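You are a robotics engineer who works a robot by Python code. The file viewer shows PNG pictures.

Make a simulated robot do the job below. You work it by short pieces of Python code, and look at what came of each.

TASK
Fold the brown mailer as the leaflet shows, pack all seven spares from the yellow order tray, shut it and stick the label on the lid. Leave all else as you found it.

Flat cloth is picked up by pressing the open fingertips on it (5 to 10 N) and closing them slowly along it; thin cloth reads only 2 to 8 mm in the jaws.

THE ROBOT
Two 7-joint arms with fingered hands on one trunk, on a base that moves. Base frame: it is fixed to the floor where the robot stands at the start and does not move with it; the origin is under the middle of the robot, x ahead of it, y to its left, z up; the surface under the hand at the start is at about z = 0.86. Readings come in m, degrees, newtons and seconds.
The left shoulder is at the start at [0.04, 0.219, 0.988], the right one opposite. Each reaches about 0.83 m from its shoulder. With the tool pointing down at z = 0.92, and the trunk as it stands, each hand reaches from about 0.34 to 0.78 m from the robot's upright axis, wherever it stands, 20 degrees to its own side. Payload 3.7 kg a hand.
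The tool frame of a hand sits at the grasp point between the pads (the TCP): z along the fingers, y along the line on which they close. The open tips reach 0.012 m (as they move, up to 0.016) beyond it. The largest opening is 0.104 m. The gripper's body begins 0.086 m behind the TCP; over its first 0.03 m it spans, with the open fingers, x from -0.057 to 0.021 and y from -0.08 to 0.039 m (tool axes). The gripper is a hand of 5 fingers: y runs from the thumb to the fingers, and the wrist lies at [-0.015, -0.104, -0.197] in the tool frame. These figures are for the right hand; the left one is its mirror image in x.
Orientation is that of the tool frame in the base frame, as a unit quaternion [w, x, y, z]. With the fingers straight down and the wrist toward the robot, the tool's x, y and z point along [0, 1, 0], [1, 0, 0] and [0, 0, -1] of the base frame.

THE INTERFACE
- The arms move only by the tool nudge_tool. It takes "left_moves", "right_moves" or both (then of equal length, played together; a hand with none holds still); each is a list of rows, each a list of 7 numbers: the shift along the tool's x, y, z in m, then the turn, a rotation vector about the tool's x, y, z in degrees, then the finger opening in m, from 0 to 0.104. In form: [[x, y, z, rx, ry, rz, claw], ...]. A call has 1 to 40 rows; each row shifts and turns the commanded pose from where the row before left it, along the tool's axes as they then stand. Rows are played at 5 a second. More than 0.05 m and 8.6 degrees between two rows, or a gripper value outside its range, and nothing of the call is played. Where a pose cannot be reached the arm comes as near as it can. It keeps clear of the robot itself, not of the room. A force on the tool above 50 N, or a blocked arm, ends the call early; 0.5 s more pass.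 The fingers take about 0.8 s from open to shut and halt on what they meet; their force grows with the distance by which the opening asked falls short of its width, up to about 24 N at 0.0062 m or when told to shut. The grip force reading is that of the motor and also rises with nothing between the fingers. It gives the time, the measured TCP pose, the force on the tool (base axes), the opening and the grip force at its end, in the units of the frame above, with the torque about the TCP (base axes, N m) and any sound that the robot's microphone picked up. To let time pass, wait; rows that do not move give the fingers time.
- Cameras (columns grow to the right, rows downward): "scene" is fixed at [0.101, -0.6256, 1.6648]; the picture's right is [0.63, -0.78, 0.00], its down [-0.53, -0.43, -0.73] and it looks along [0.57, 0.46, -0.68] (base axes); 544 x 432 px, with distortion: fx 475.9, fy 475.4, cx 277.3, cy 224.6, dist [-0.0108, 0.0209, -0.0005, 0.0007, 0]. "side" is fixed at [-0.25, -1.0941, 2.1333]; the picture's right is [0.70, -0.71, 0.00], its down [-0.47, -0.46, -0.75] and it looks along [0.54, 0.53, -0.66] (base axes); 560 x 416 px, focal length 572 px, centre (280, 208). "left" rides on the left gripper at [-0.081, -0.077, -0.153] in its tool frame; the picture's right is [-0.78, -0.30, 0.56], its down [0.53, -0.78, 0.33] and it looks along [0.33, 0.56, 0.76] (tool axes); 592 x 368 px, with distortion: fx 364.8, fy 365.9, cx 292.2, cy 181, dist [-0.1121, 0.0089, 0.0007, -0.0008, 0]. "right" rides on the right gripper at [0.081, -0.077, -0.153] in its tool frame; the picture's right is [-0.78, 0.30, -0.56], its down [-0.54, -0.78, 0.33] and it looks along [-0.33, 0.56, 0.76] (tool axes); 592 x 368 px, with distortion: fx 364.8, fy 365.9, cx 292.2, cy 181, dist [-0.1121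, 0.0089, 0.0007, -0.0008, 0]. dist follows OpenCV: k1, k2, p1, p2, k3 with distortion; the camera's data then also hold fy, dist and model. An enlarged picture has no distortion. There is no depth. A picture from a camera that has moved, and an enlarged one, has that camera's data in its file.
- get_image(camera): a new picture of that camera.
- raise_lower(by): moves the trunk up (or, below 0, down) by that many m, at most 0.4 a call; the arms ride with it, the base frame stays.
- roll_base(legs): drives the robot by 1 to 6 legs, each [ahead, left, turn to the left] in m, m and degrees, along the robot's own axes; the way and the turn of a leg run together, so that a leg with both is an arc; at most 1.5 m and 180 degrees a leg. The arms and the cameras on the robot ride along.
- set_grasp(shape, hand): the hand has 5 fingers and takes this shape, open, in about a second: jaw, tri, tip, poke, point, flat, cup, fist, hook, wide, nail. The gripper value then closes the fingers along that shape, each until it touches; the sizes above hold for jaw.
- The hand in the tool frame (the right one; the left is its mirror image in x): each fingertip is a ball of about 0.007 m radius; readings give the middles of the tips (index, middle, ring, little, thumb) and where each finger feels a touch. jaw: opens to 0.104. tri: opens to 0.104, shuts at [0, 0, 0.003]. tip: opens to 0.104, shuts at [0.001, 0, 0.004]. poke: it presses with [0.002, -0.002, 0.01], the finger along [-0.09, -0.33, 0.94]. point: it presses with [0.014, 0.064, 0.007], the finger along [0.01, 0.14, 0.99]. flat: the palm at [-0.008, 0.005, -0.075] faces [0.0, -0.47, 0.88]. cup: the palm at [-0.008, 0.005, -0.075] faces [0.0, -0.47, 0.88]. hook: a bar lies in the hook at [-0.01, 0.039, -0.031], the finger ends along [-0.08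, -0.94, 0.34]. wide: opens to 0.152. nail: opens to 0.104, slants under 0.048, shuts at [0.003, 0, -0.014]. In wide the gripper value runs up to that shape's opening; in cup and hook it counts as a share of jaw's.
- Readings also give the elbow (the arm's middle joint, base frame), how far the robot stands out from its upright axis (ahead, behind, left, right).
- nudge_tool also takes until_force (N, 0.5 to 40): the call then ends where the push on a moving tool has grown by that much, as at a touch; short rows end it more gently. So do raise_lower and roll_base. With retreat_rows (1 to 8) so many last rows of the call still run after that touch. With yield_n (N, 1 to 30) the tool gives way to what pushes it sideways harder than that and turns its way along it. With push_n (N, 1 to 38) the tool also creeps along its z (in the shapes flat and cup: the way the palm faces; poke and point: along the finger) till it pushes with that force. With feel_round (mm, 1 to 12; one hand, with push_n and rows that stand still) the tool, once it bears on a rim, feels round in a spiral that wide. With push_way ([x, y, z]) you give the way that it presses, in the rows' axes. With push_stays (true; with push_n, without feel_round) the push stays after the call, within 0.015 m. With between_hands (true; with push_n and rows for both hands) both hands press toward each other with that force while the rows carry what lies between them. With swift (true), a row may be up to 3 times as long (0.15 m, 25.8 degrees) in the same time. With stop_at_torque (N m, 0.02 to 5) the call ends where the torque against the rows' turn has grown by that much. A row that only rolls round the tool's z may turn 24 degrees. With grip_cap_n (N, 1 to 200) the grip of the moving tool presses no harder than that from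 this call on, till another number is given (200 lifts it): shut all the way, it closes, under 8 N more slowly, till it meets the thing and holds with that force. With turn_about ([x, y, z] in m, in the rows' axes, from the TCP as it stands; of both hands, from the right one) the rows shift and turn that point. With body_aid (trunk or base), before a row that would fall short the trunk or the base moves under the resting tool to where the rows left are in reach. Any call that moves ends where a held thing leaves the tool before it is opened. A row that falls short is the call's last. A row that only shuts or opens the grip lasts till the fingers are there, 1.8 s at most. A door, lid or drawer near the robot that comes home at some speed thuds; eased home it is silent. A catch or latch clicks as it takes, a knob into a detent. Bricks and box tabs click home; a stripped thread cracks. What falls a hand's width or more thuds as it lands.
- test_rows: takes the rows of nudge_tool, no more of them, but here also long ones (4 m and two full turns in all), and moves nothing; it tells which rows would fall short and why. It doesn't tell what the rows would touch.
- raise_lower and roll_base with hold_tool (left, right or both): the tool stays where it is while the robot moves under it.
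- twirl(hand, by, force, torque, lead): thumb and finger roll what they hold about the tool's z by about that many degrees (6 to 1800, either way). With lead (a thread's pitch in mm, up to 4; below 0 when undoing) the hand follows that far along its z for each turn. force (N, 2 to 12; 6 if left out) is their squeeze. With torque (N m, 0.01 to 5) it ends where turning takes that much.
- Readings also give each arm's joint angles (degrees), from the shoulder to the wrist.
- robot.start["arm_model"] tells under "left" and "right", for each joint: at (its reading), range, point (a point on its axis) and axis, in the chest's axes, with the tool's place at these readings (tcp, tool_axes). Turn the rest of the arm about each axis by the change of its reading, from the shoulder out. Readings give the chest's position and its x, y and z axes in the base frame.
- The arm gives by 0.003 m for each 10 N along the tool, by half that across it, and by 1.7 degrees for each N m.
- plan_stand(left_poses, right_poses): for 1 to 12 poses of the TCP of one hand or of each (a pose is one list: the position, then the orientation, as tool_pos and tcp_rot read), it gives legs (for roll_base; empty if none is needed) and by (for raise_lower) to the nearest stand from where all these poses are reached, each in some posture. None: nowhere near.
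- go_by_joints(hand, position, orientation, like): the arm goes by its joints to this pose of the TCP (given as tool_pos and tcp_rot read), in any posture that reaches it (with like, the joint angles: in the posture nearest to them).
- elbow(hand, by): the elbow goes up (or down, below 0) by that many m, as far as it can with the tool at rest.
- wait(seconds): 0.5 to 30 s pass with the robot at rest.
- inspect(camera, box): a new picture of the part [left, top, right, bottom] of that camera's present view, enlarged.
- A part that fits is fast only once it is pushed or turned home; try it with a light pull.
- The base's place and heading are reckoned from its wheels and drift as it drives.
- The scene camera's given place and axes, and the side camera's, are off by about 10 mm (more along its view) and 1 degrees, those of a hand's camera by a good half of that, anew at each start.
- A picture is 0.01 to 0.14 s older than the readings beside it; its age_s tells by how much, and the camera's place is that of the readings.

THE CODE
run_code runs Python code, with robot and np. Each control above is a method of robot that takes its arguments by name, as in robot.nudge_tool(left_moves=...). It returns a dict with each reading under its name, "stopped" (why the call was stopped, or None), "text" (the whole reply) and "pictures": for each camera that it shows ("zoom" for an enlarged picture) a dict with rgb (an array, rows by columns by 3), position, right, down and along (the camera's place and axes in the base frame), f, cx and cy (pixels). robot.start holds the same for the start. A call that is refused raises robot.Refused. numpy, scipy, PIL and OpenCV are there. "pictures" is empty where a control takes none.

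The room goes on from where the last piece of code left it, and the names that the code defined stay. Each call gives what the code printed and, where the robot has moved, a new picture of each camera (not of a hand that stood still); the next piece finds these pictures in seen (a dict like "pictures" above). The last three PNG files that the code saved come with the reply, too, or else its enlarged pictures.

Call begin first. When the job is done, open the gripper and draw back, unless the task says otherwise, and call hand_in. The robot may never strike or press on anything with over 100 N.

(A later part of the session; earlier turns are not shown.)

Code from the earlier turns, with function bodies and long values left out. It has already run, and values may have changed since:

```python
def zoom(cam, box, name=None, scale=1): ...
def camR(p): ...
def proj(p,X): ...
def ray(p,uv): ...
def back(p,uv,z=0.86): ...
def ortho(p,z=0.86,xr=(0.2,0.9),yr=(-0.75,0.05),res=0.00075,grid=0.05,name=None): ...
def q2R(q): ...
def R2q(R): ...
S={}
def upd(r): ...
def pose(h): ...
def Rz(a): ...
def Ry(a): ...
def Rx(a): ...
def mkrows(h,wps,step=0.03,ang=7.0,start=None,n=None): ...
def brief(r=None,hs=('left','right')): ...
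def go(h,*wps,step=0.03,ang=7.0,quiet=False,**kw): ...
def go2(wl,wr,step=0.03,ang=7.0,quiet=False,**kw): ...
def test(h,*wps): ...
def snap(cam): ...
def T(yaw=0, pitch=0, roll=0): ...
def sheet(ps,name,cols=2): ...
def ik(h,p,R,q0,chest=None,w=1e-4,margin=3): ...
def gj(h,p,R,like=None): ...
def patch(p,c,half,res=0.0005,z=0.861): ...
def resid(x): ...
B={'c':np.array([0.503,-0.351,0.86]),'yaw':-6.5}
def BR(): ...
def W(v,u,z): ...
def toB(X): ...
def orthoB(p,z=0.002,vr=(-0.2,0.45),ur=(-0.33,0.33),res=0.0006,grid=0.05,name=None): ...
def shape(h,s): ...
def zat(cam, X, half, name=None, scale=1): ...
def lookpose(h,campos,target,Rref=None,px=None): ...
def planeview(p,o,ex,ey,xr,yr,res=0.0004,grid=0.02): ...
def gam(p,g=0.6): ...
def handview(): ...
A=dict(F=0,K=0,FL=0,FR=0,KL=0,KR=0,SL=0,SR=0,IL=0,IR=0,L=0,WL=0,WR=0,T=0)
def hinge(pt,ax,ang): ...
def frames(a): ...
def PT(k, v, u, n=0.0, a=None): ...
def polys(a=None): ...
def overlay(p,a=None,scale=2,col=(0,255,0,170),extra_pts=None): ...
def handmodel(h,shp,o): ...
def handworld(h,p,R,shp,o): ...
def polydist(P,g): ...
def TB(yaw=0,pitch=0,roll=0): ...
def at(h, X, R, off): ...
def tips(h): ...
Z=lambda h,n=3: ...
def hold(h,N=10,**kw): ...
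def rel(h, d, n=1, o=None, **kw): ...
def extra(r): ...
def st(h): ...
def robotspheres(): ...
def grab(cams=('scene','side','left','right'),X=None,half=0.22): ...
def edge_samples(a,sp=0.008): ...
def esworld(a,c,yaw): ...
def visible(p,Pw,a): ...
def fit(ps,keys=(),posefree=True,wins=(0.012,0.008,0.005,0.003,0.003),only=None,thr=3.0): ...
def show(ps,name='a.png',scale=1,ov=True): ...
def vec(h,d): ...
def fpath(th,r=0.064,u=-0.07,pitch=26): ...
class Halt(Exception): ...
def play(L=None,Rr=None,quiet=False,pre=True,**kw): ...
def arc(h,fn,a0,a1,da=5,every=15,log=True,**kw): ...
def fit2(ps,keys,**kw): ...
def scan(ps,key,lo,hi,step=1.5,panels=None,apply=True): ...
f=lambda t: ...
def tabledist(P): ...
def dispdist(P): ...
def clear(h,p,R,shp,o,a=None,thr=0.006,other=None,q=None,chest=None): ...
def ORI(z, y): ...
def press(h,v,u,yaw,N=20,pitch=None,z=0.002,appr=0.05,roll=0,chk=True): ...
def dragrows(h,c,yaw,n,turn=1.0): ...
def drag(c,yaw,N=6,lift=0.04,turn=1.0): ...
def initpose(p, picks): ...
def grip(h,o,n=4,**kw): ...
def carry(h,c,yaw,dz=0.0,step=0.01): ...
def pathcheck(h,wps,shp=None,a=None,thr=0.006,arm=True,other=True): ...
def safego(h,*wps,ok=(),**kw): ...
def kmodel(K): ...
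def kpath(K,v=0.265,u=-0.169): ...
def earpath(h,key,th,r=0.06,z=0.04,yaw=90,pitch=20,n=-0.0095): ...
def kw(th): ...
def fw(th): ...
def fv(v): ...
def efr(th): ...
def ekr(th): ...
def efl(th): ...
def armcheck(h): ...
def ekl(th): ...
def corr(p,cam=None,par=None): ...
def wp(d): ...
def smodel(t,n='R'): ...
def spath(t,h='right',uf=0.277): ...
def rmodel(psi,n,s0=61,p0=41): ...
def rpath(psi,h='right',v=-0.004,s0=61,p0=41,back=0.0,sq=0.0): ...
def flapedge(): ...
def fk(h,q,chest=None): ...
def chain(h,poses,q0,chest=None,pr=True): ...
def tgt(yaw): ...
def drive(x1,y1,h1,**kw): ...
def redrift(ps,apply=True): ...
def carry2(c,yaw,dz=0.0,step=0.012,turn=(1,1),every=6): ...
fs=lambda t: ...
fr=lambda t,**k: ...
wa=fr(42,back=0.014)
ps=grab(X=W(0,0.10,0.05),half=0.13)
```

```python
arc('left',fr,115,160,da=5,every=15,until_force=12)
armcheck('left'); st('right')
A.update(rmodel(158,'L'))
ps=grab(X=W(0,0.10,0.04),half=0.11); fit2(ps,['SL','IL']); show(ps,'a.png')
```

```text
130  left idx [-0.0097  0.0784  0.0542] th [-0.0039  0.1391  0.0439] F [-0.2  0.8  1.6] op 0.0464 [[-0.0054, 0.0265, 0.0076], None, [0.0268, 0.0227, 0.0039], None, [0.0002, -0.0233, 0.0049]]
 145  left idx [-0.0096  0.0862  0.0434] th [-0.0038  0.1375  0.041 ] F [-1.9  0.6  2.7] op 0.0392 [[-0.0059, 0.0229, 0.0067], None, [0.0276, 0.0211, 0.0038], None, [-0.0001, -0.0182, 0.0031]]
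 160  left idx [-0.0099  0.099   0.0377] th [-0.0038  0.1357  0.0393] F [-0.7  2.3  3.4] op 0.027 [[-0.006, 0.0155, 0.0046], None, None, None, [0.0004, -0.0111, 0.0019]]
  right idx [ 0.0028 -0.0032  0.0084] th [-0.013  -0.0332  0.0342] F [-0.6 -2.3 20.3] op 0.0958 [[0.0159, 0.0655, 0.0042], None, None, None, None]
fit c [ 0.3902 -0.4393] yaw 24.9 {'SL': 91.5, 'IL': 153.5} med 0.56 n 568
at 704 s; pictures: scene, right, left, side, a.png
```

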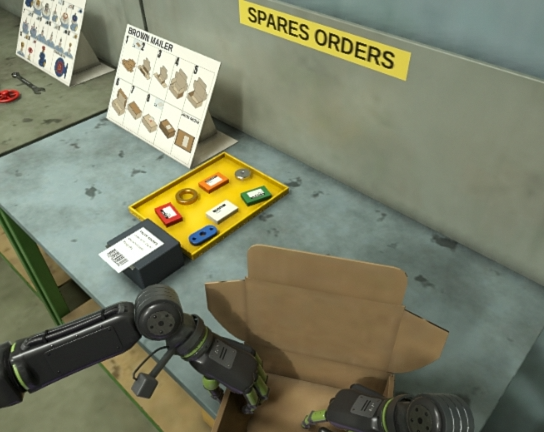

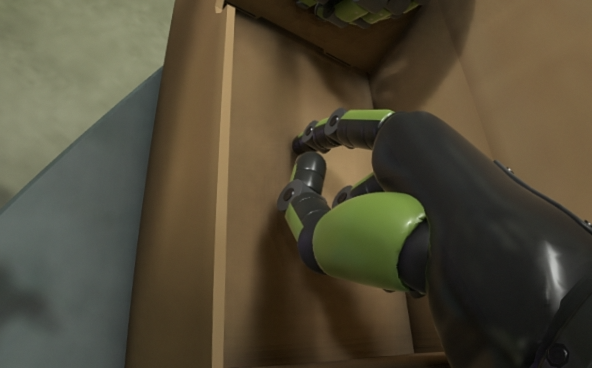

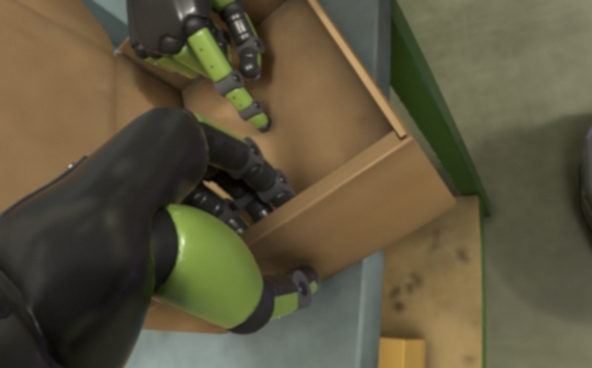

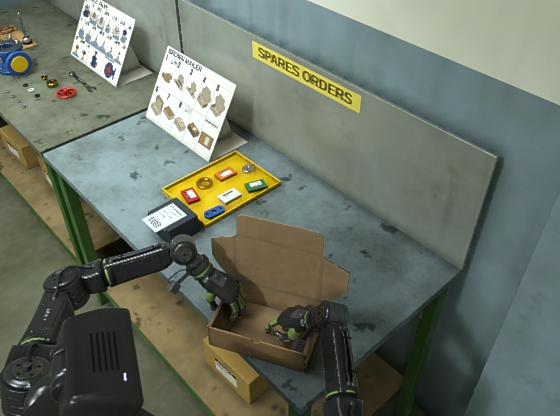

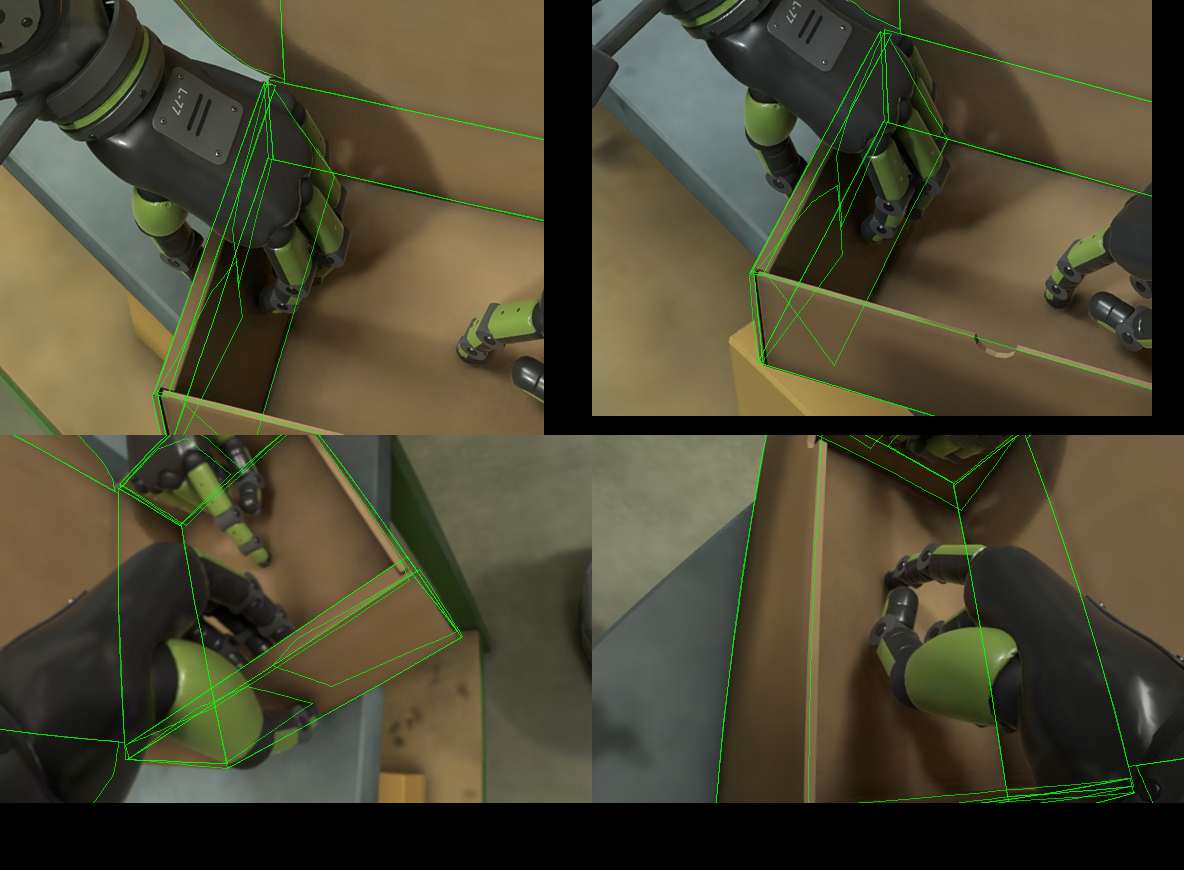

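```python
hold('right',32,quiet=True,push_way=vec('right',[0,0,-1])); st('right')
go('left',(W(-0.004,0.1175,0.0175),TB(-90,0),0.029),step=0.006,ang=2,until_force=12); st('left')
grip('left',0.0,5,grip_cap_n=200)
for i in range(3):
    r=upd(robot.wait(seconds=1.5)); extra(r); st('left'); print(S['left_finger_force'])
A.update(IL=170)
ps=grab(X=W(0,0.11,0.03),half=0.09); fit2(ps,['SL','IL']); show(ps,'a.png')
```

```text
right idx [ 0.0032 -0.0027  0.008 ] th [-0.0135 -0.0341  0.0318] F [-4.  -6.9 30.9] op 0.0 [[0.0172, 0.0664, 0.0044], None, None, None, None]
  left p [ 0.3359 -0.3357  0.8792] F [ 0.7 -1.2  2.8] M [-0.03 -0.02 -0.01] op 0.0283 gf 0.0 q [ 70.  38. -71.  83.  97. -65. -41.]
  left idx [-0.012   0.0936  0.0138] th [-0.0057  0.1387  0.0166] F [ 0.1 -1.4  2.8] op 0.0283 [[-0.006, 0.017, 0.0072], [0.0109, 0.016, 0.0052], [0.0269, 0.0151, 0.0022], None, [-0.0002, -0.0151, 0.0024]]
  left idx [-0.0112  0.1025  0.0145] th [-0.0047  0.1364  0.0157] F [-0.4  4.7  2.3] op 0.0227 [[-0.0068, 0.0126, 0.0037], [0.0106, 0.0129, 0.0039], [0.028, 0.0121, 0.001], None, [-0.0001, -0.012, 0.0023]]
  left idx [-0.0118  0.1046  0.0146] th [-0.0058  0.1353  0.0158] F [0.4 4.4 0.9] op 0.0209 [[-0.0071, 0.0122, 0.0043], [0.011, 0.0107, 0.0034], [0.0268, 0.0111, -0.0002], None, [-0.0002, -0.012, 0.0024]]
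23.8
  left idx [-0.0111  0.1044  0.0138] th [-0.0056  0.1356  0.0154] F [0.  6.7 1.8] op 0.0206 [[-0.0058, 0.0112, 0.0037], [0.0111, 0.0118, 0.0031], [0.0264, 0.0098, 0.0004], None, [-0.0005, -0.011, 0.0021]]
23.5
  left idx [-0.0112  0.105   0.0141] th [-0.0046  0.1364  0.0154] F [0.5 9.1 3.1] op 0.0199 [[-0.0059, 0.011, 0.0042], [0.0106, 0.0107, 0.0033], [0.0273, 0.0095, -0.0003], None, [0.0006, -0.0104, 0.0017]]
24.4
fit c [ 0.3907 -0.4398] yaw 24.8 {'SL': 90.4, 'IL': 169.0} med 0.63 n 521
at 714 s; pictures: scene, left, side, a.png
```

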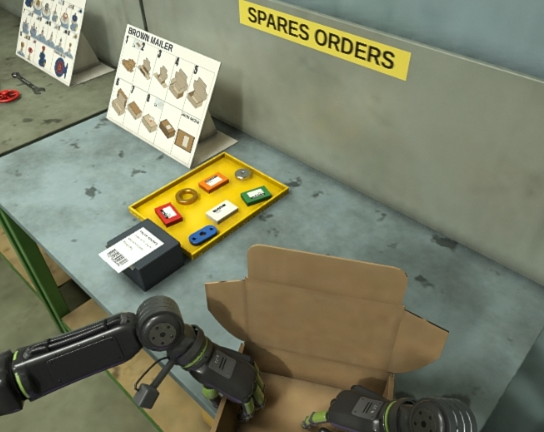

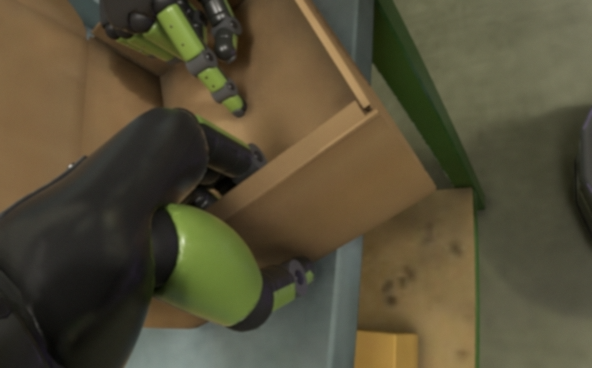

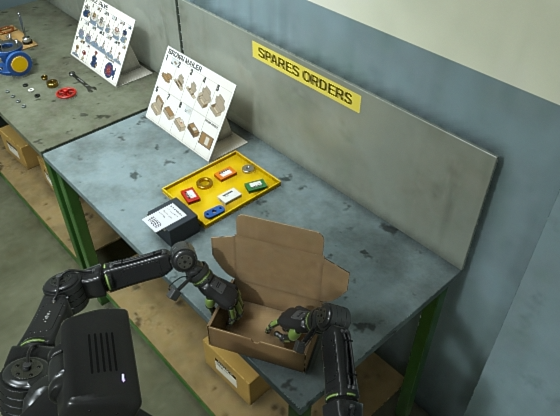

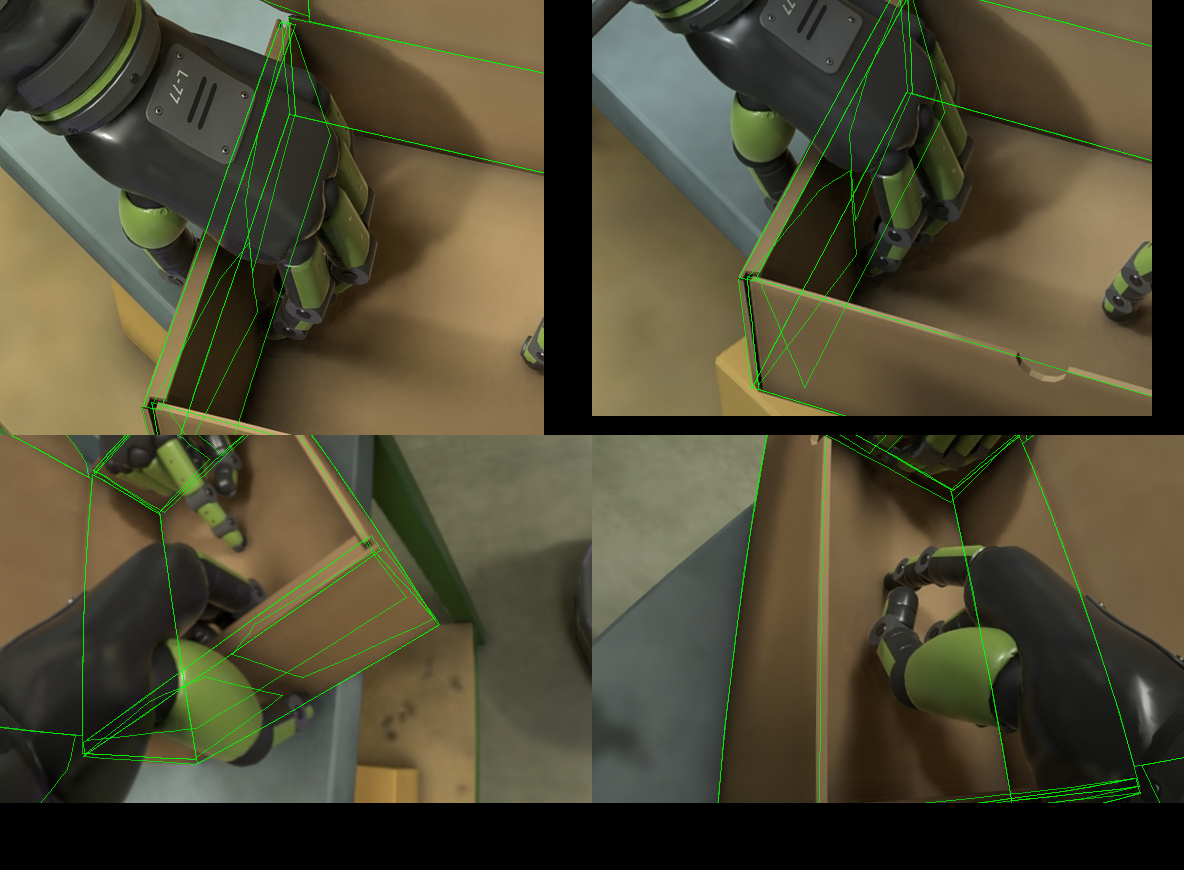

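```python
for i in range(3):
    rel('left',[0,0.002,0],1,quiet=True); st('left')
    r=upd(robot.wait(seconds=1.5)); extra(r); st('left'); st('right')
    if S['left_opening']<0.0135 or (BR().T@np.array(S['left_contact_force']))[1]<-10: break
```

```text
left idx [-0.0116  0.106   0.0141] th [-0.0054  0.1356  0.0162] F [0.3 6.6 0.7] op 0.0199 [[-0.0055, 0.0117, 0.0041], [0.0108, 0.0103, 0.0033], [0.0267, 0.01, -0.0001], None, [0.0003, -0.0097, 0.0007]]
  left idx [-0.0119  0.1079  0.014 ] th [-0.0057  0.1357  0.0161] F [-0.2  7.6  0.1] op 0.0189 [[-0.0058, 0.0102, 0.0044], [0.0108, 0.0102, 0.0027], [0.0283, 0.0086, -0.0007], None, [0.0002, -0.0088, 0.0003]]
  right idx [ 0.0022 -0.0027  0.008 ] th [-0.0139 -0.0333  0.0313] F [-3.6 -6.1 31.4] op 0.0002 [[0.0163, 0.066, 0.005], None, None, None, None]
  left idx [-0.0117  0.1114  0.0133] th [-0.0053  0.1378  0.0148] F [-1.2  6.3  1.1] op 0.0175 [[-0.005, 0.0096, 0.0041], [0.0111, 0.0093, 0.0031], [0.0283, 0.0093, -0.001], None, [0.0006, -0.0083, 0.0014]]
  left idx [-0.012   0.1149  0.0138] th [-0.0058  0.1372  0.0157] F [-1.2  7.3  0.3] op 0.0138 [[-0.0058, 0.0076, 0.0031], [0.0106, 0.0075, 0.0031], [0.0275, 0.0062, -0.0013], None, [0.0007, -0.0059, 0.0013]]
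  right idx [ 0.0032 -0.0026  0.0068] th [-0.0133 -0.0331  0.0312] F [-3.  -6.2 31.8] op 0.0962 [[0.0174, 0.0675, 0.0045], None, None, None, None]
  left idx [-0.0124  0.1183  0.0127] th [-0.0059  0.1376  0.0151] F [-0.3  7.4  0.9] op 0.0125 [[-0.0063, 0.0048, 0.0038], [0.011, 0.0048, 0.002], [0.0268, 0.0052, -0.0015], None, [0.0003, -0.004, 0.0016]]
  left idx [-0.0127  0.1183  0.0128] th [-0.0057  0.1376  0.0153] F [1.5 7.2 1.1] op 0.0107 [[-0.0074, 0.0051, 0.003], [0.011, 0.005, 0.0013], None, [0.0429, 0.0056, -0.0114], [-0.0003, -0.0047, 0.0011]]
  right idx [ 0.0038 -0.0021  0.0067] th [-0.0137 -0.0332  0.0312] F [-2.4 -5.6 31.5] op 0.0 [[0.0161, 0.0666, 0.005], None, None, None, None]
at 720 s; pictures: scene, left, side
```

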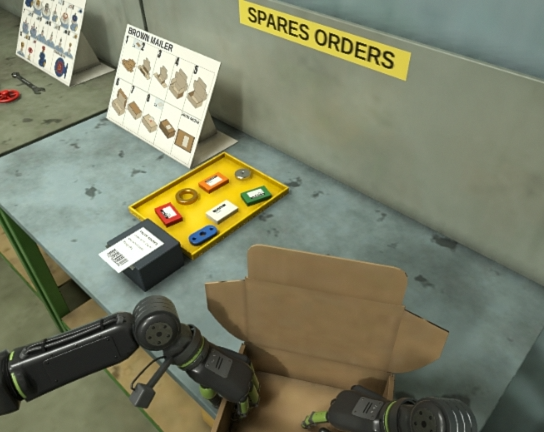

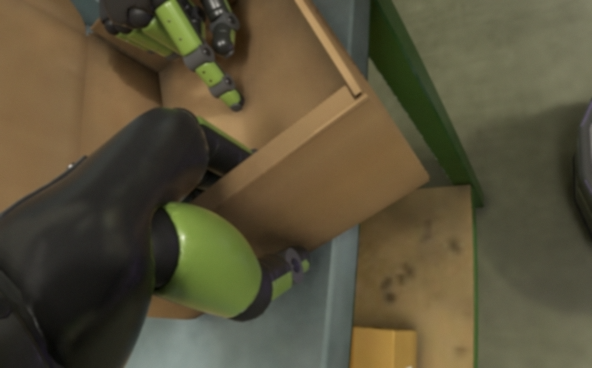

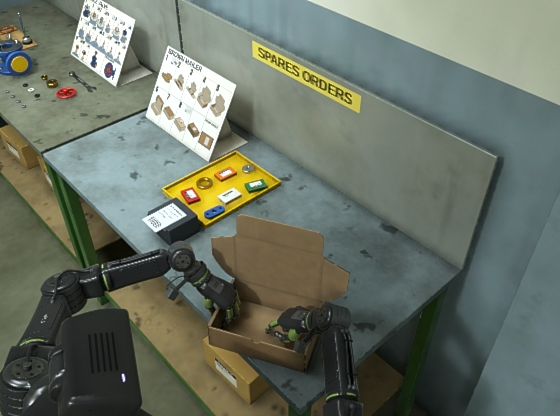

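```python
rel('left',[0,0.0015,0],1,quiet=True)
r=upd(robot.wait(seconds=1.0)); extra(r); st('left')
grip('left',0.016,3); grip('left',0.035,4)
r=upd(robot.wait(seconds=1.0)); extra(r); st('left')
A.update(SL=90,IL=180)
ps=grab(X=W(0,0.11,0.03),half=0.09); show(ps,'a.png',ov=False)
```

```text
left idx [-0.0114  0.1183  0.0131] th [-0.0062  0.1376  0.0155] F [-0.7  5.7  0.4] op 0.0102 [[-0.0053, 0.0052, 0.0031], [0.0107, 0.0047, 0.0025], [0.0274, 0.0039, -0.0013], [0.0426, 0.0052, -0.0117], [0.0004, -0.0044, 0.0005]]
   > heard: click, click
  left idx [-0.0095  0.114   0.0126] th [-0.0051  0.1381  0.0151] F [-1.1  1.   0.5] op 0.0172 [None, None, None, None, [-0.0001, -0.0045, 0.0014]]
  left idx [-0.0105  0.1031  0.0123] th [-0.004   0.1532  0.0123] F [-0.3 -0.3 -0.8] op 0.0362 
  left idx [-0.0106  0.1031  0.0122] th [-0.0041  0.1532  0.0122] F [ 0.  -1.1 -0.1] op 0.0362
at 726 s; pictures: scene, right, left, side, a.png
```

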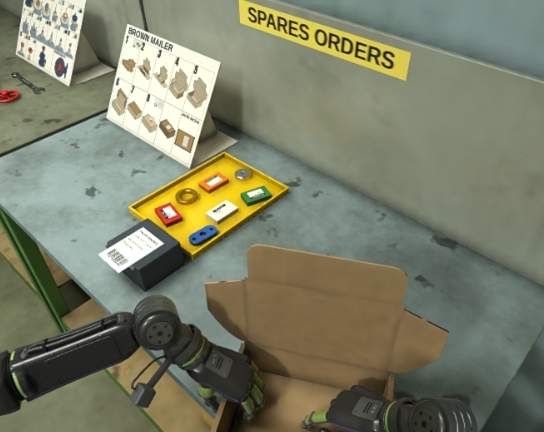

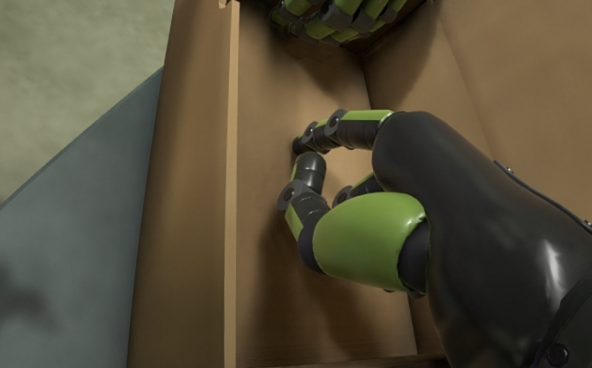

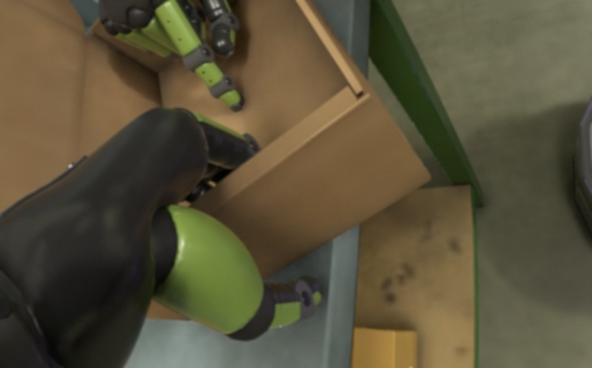

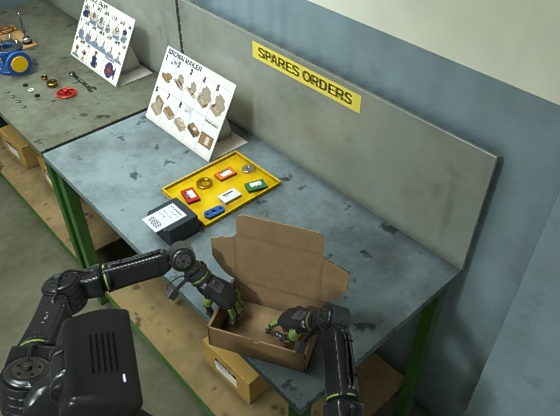

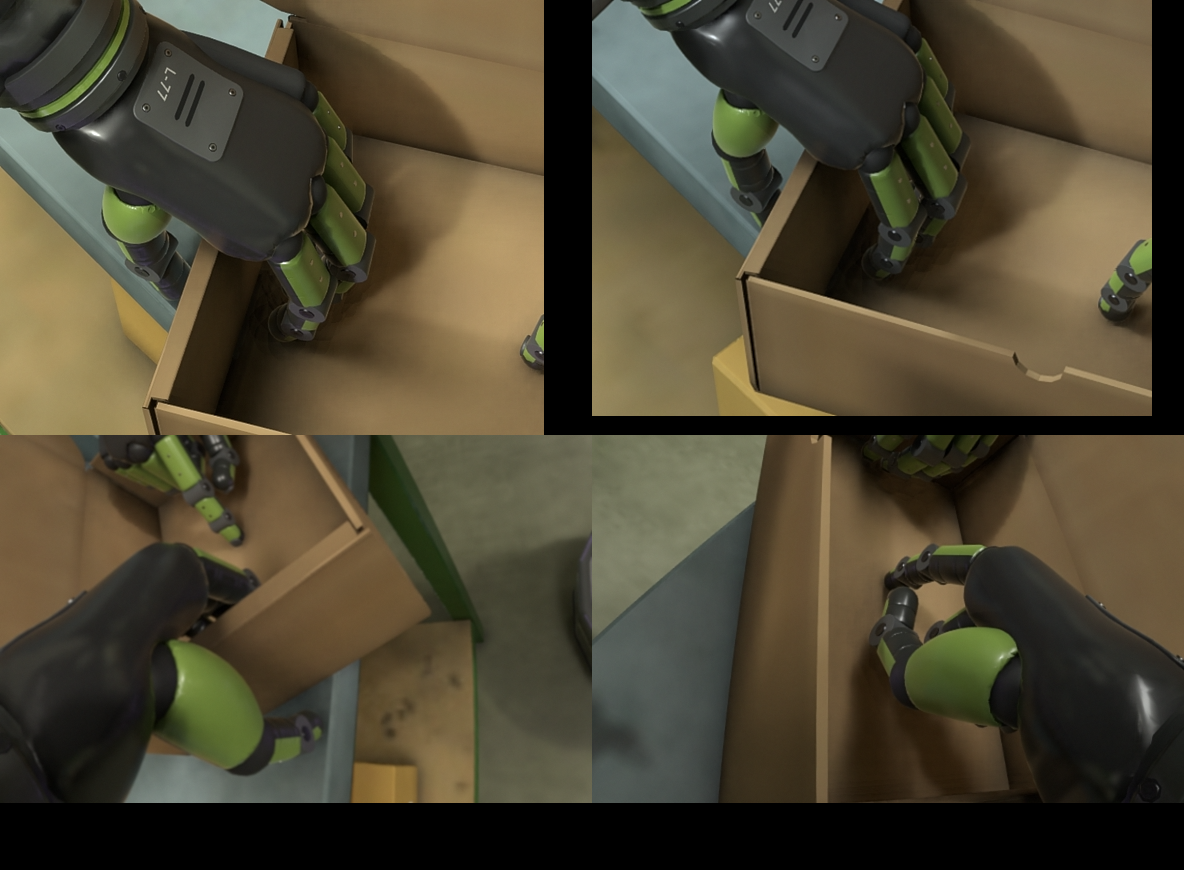

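```python
rel('left',[0,-0.002,0.045],3,o=0.045); rel('left',[0,0,0.06],2)
rel('right',[0,0,0.13],6)
ps=grab(X=W(0,0.10,0.03),half=0.08); show(ps,'a.png',ov=False)
z=zoom('scene',[100,75,200,170],'b.png',2)
```

```text
left p [ 0.3334 -0.3283  0.922 ] F [ 0.6 -0.3  0.3] M [ 0.01  0.01 -0.02] op 0.0438 gf 0.1 q [ 74.  39. -69.  84.  99. -70. -39.]
  left p [ 0.3326 -0.3291  0.9818] F [ 0.  -0.2 -0.1] M [-0.02  0.    0.  ] op 0.0438 gf 0.0 q [ 81.  39. -68.  84. 102. -75. -35.]
  right p [ 0.4084 -0.4942  0.969 ] F [ 0.1 -0.6 -0.7] M [-0.03 -0.04  0.01] op 0.0 gf 0.0 q [ 73.  22. -53.  71.  87. -83. -38.]
at 730 s; pictures: scene, right, left, side, a.png, b.png
```

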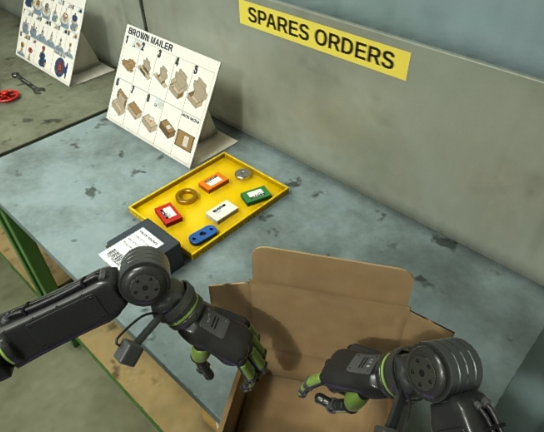

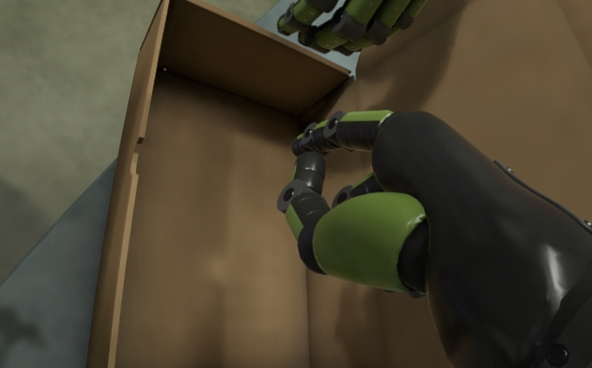

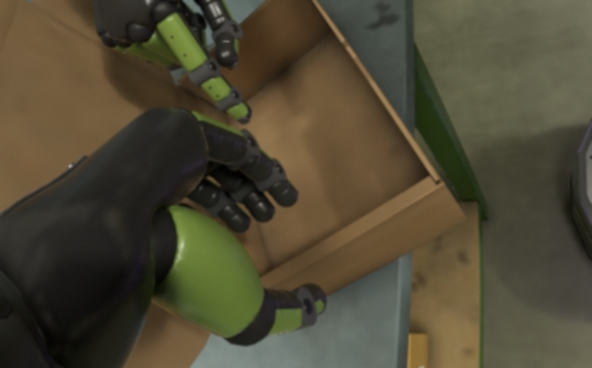

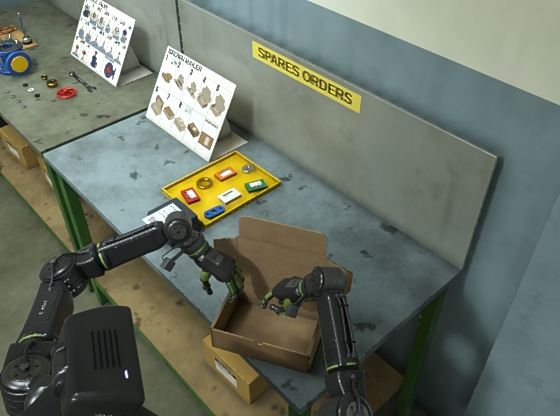

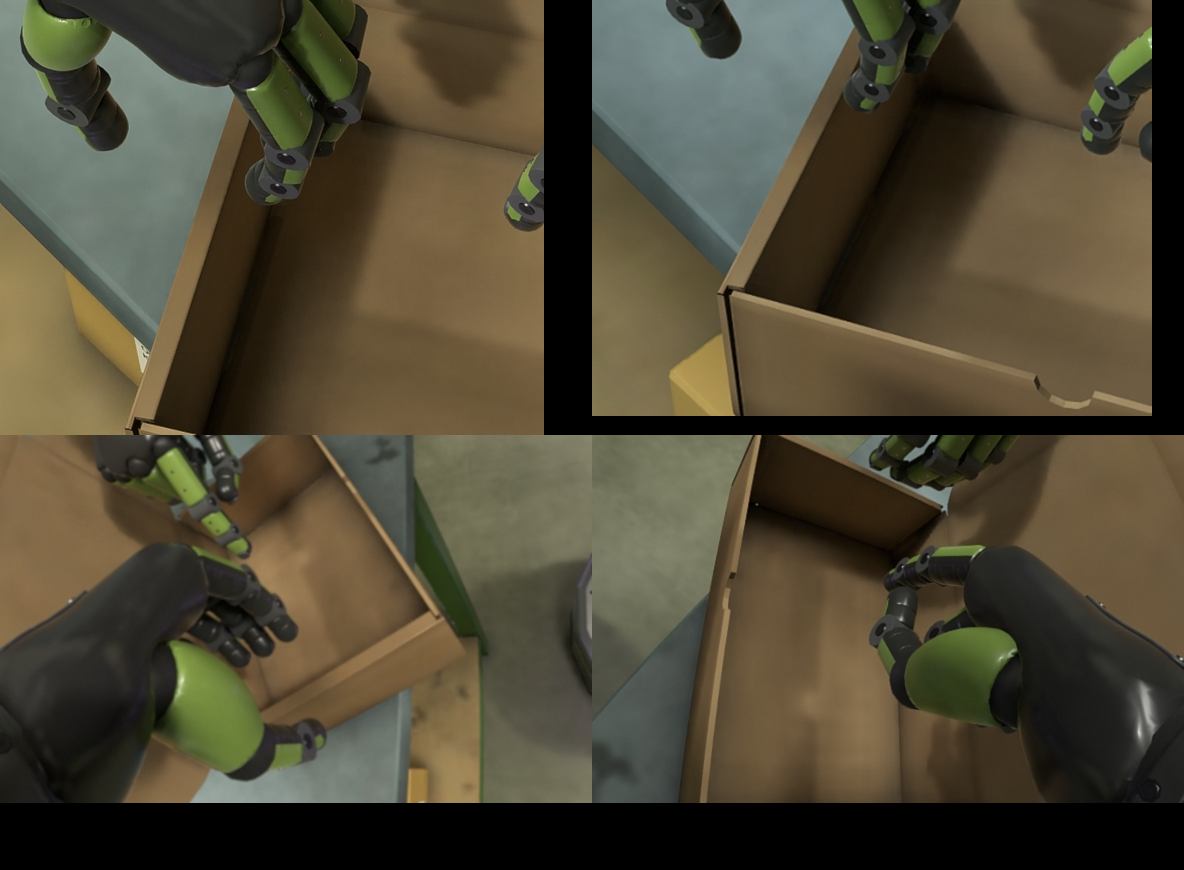

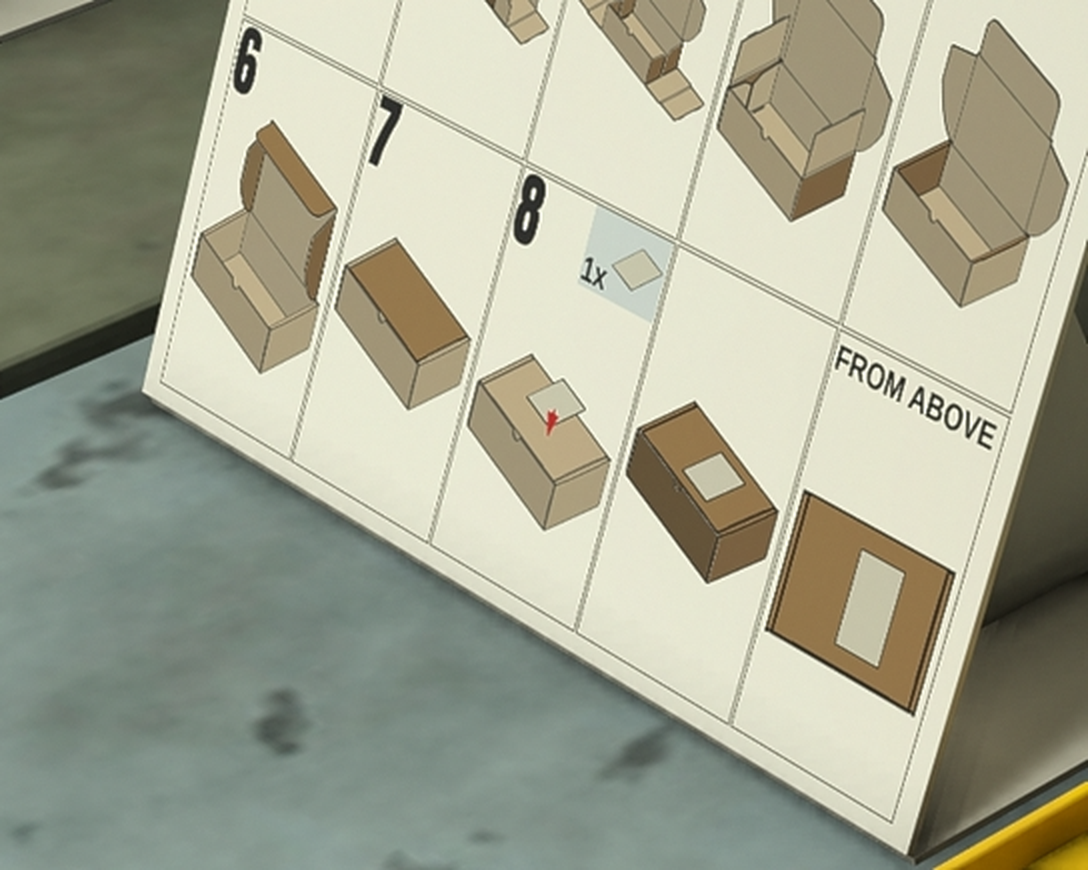

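```python
ps=grab(X=W(0,0,0.06)); fit2(ps,['F','K','L'])
rel('right',[0,-0.05,0.02],2); shape('right','jaw')
pl=(W(0.005,0.127,0.055),TB(-88,0)); pr=(W(0.005,-0.127,0.055),TB(85,0)); up=np.array([0,0,0.06])
safego('right',(pr[0]+up,pr[1],0.045),(pr[0],pr[1],0.045),until_force=5)
safego('left',(pl[0]+up,pl[1],0.045),(pl[0],pl[1],0.045),until_force=5)
play([[0,0,0,0,0,0,0.0]]*6,[[0,0,0,0,0,0,0.0]]*6,grip_cap_n=12); st('left'); st('right')
go2([(pose('left')[0]+[0,0,0.015],None)],[(pose('right')[0]+[0,0,0.015],None)],step=0.005)
B['c']=B['c']+[0,0,0.015]
ps=grab(X=W(0,0,0.06)); show(ps,'a.png')
```

```text
fit c [ 0.3935 -0.4482] yaw 25.6 {'F': 93.1, 'K': 88.7, 'L': -2.2} med 0.6 n 1073
  right p [ 0.4311 -0.5381  0.9918] F [-0.1  0.1 -0.5] M [-0.02  0.02  0.01] op 0.0 gf 0.0 q [ 76.  25. -51.  67.  90. -87. -43.]
right jaw 0.0929 [[0.0056, 0.0597, 0.003], [-0.0111, 0.0494, 0.0044], [-0.0282, 0.0522, 0.0016], [-0.0435, 0.0473, -0.0146], [0.002, -0.0547, 0.0035]]
pathcheck right {}
  right p [ 0.4556 -0.5639  0.9164] F [-0.3  1.1  0.1] M [0.03 0.02 0.02] op 0.0441 gf 0.1 q [ 74.  19. -51.  45.  92. -93. -75.]
pathcheck left {}
  left p [ 0.3418 -0.3314  0.9169] F [0.  0.4 0.7] M [-0.03 -0.03  0.01] op 0.0438 gf 0.0 q [ 74.  39. -70.  84.  97. -68. -36.]
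  left p [ 0.3419 -0.3318  0.9168] F [ 0.  -2.2 -0.2] M [ 0.02 -0.01 -0.12] op 0.0086 gf 12.2 q [ 74.  39. -70.  84.  97. -68. -36.]
  right p [ 0.4547 -0.5642  0.9173] F [-0.9  1.4  0.6] M [0.02 0.04 0.05] op 0.0045 gf 11.5 q [ 74.  19. -51.  45.  92. -93. -75.]
  left idx [-0.0015  0.1153  0.0527] th [0.0036 0.135  0.0546] F [-0.9 -2.  -0.2] op 0.0086 [[-0.0066, 0.0069, 0.0038], [0.0103, 0.0084, 0.0042], [0.0276, 0.0087, 0.0004], [0.0432, 0.0084, -0.013], [-0.0013, -0.0017, 0.0016]]
  right idx [-0.0004 -0.1217  0.0522] th [ 0.0044 -0.141   0.054 ] F [-0.2  1.7  0.6] op 0.0045 [[0.0058, 0.0048, 0.0051], [-0.0114, 0.0063, 0.0041], [-0.0278, 0.0065, 0.0003], [-0.043, 0.007, -0.0112], [-0.0002, -0.0045, 0.0026]]
  left p [ 0.3415 -0.3337  0.9321] F [ 0.6 -1.5 -0.8] M [ 0.04 -0.01 -0.06] op 0.0086 gf 11.8 q [ 76.  38. -69.  84.  98. -70. -35.]
  right p [ 0.4547 -0.5649  0.9284] F [ 0.5  1.  -0.6] M [0.03 0.03 0.04] op 0.0045 gf 11.7 q [ 75.  19. -51.  46.  92. -94. -74.]
at 746 s; pictures: scene, right, left, side, a.png
```

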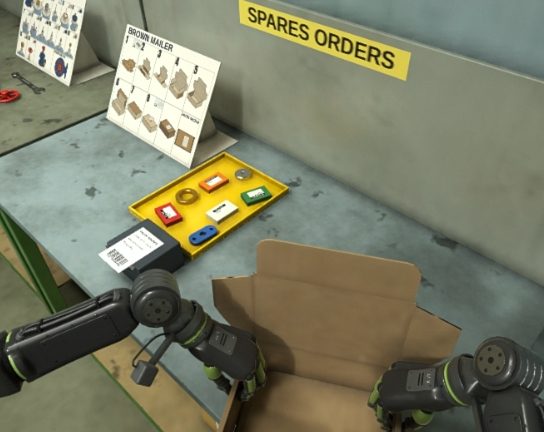

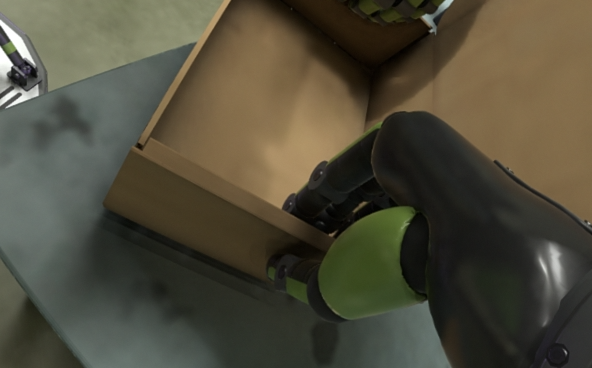

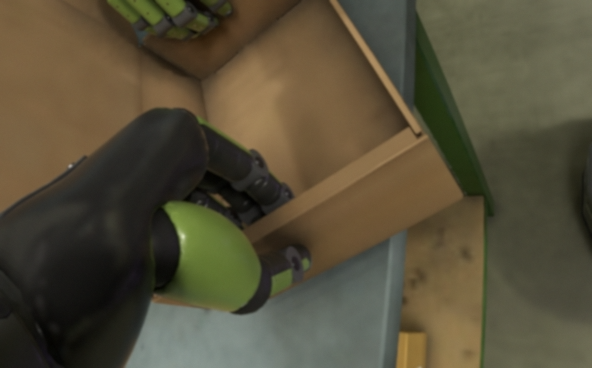

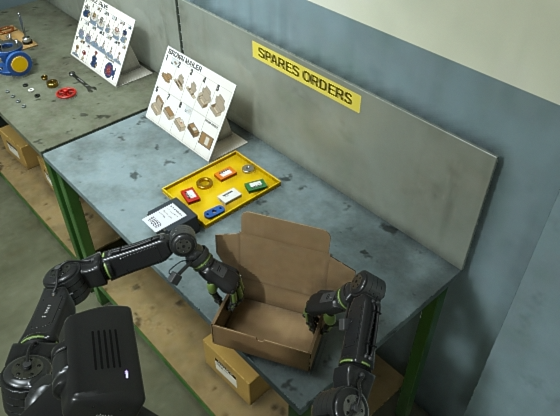

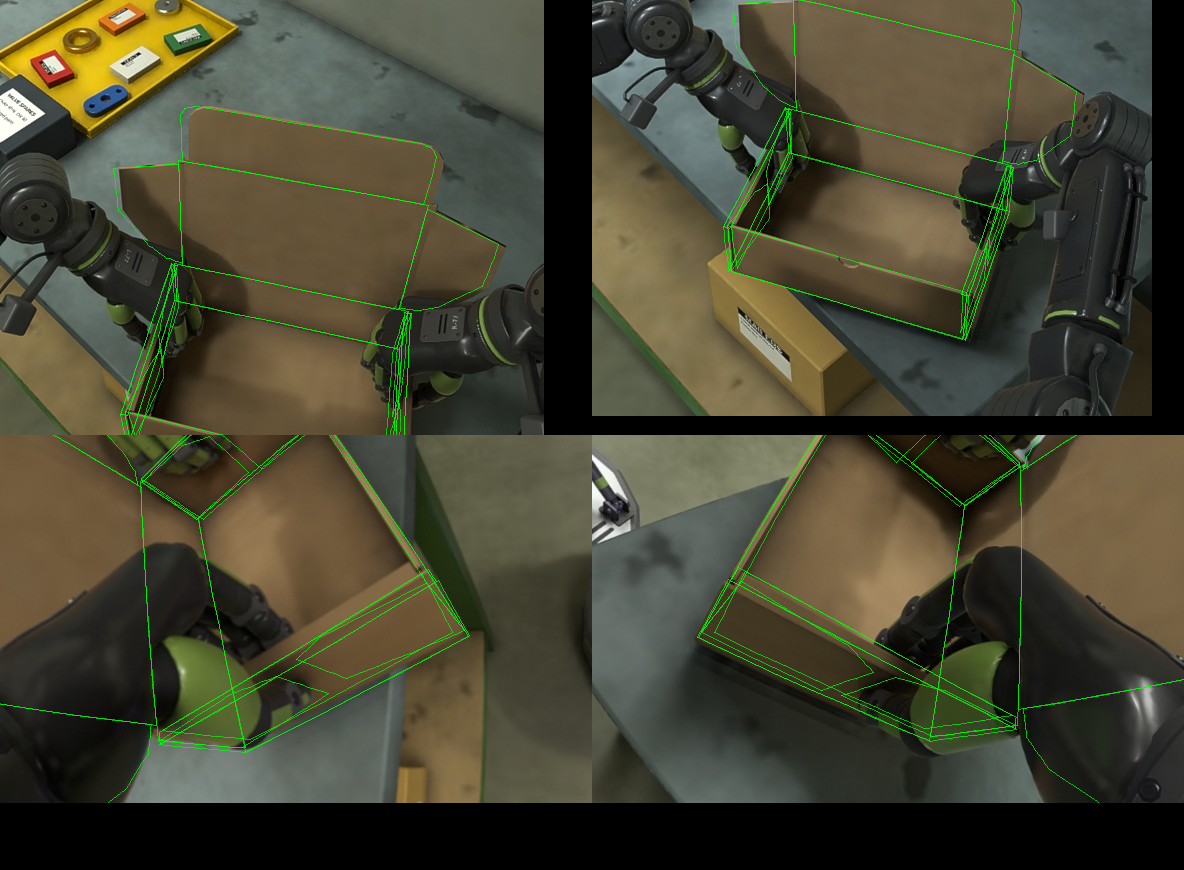

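```python
carry2(B['c'],10.0,dz=0.01); B['c']=B['c']+[0,0,0.01]
def ride(x1,y1,h1):
    p0,R0_=pose('left'); q0=pose('right')[0]; m0=(p0+q0)/2; a0=np.degrees(np.arctan2(*(p0-q0)[1::-1]))
    drive(x1,y1,h1)
    p1=pose('left')[0]; q1=pose('right')[0]; m1=(p1+q1)/2; a1=np.degrees(np.arctan2(*(p1-q1)[1::-1]))
    B['c']=m1+Rz(a1-a0)@(B['c']-m0); B['yaw']+=a1-a0; print(B)
ride(-0.11,-0.45,0)
ride(-0.04,-0.275,0)
ps=grab(X=W(0,0,0.06)); show(ps,'a.png')
```

```text
left p [ 0.3718 -0.3217  0.9433] F [-0.3 -1.8 -0.9] M [ 0.    0.02 -0.1 ] op 0.0086 gf 11.7 q [ 78.  30. -67.  66. 104. -80. -56.]
  right p [ 0.4265 -0.5738  0.9392] F [-1.   1.4 -0.2] M [0.01 0.   0.01] op 0.0051 gf 12.5 q [ 70.  30. -51.  70.  92. -86. -52.]
  left p [ 0.3751 -0.3215  0.9423] F [-0.3 -1.3 -1.8] M [ 0.03  0.02 -0.17] op 0.0086 gf 12.0 q [ 79.  28. -67.  63. 104. -82. -60.]
  right p [ 0.4189 -0.5746  0.9389] F [ 1.5  2.1 -0.3] M [ 0.   -0.01 -0.01] op 0.0051 gf 12.1 q [ 68.  31. -50.  73.  91. -85. -48.]
None [-0.1067, -0.4483, 0.2] [-0.1022, -0.4472, 1.1403]
  left p [ 0.4625 -0.3272  0.9429] F [ 0.  -2.  -0.4] M [ 0.04  0.02 -0.17] op 0.0086 gf 12.2 q [ 79.  28. -67.  63. 104. -82. -60.]
  right p [ 0.449  -0.5854  0.9389] F [ 0.3  2.5 -0.3] M [0.03 0.01 0.  ] op 0.0051 gf 12.5 q [ 68.  32. -50.  74.  91. -85. -48.]
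{'c': array([ 0.4523, -0.4557,  0.8853]), 'yaw': np.float64(-2.811019968546063)}
None [-0.0351, -0.2737, -0.2] [-0.0348, -0.2763, 1.1397]
  left p [ 0.5313 -0.1585  0.9418] F [-0.1 -1.   0.8] M [ 0.05  0.02 -0.14] op 0.0083 gf 11.9 q [ 79.  28. -67.  63. 104. -82. -59.]
  right p [ 0.5174 -0.4151  0.9383] F [ 0.4  1.6 -0.2] M [ 0.05  0.   -0.01] op 0.0053 gf 11.8 q [ 68.  31. -50.  74.  91. -85. -48.]
{'c': array([ 0.5209, -0.2862,  0.8845]), 'yaw': np.float64(-2.9187095818732445)}
at 753 s; pictures: scene, right, left, side, a.png
```

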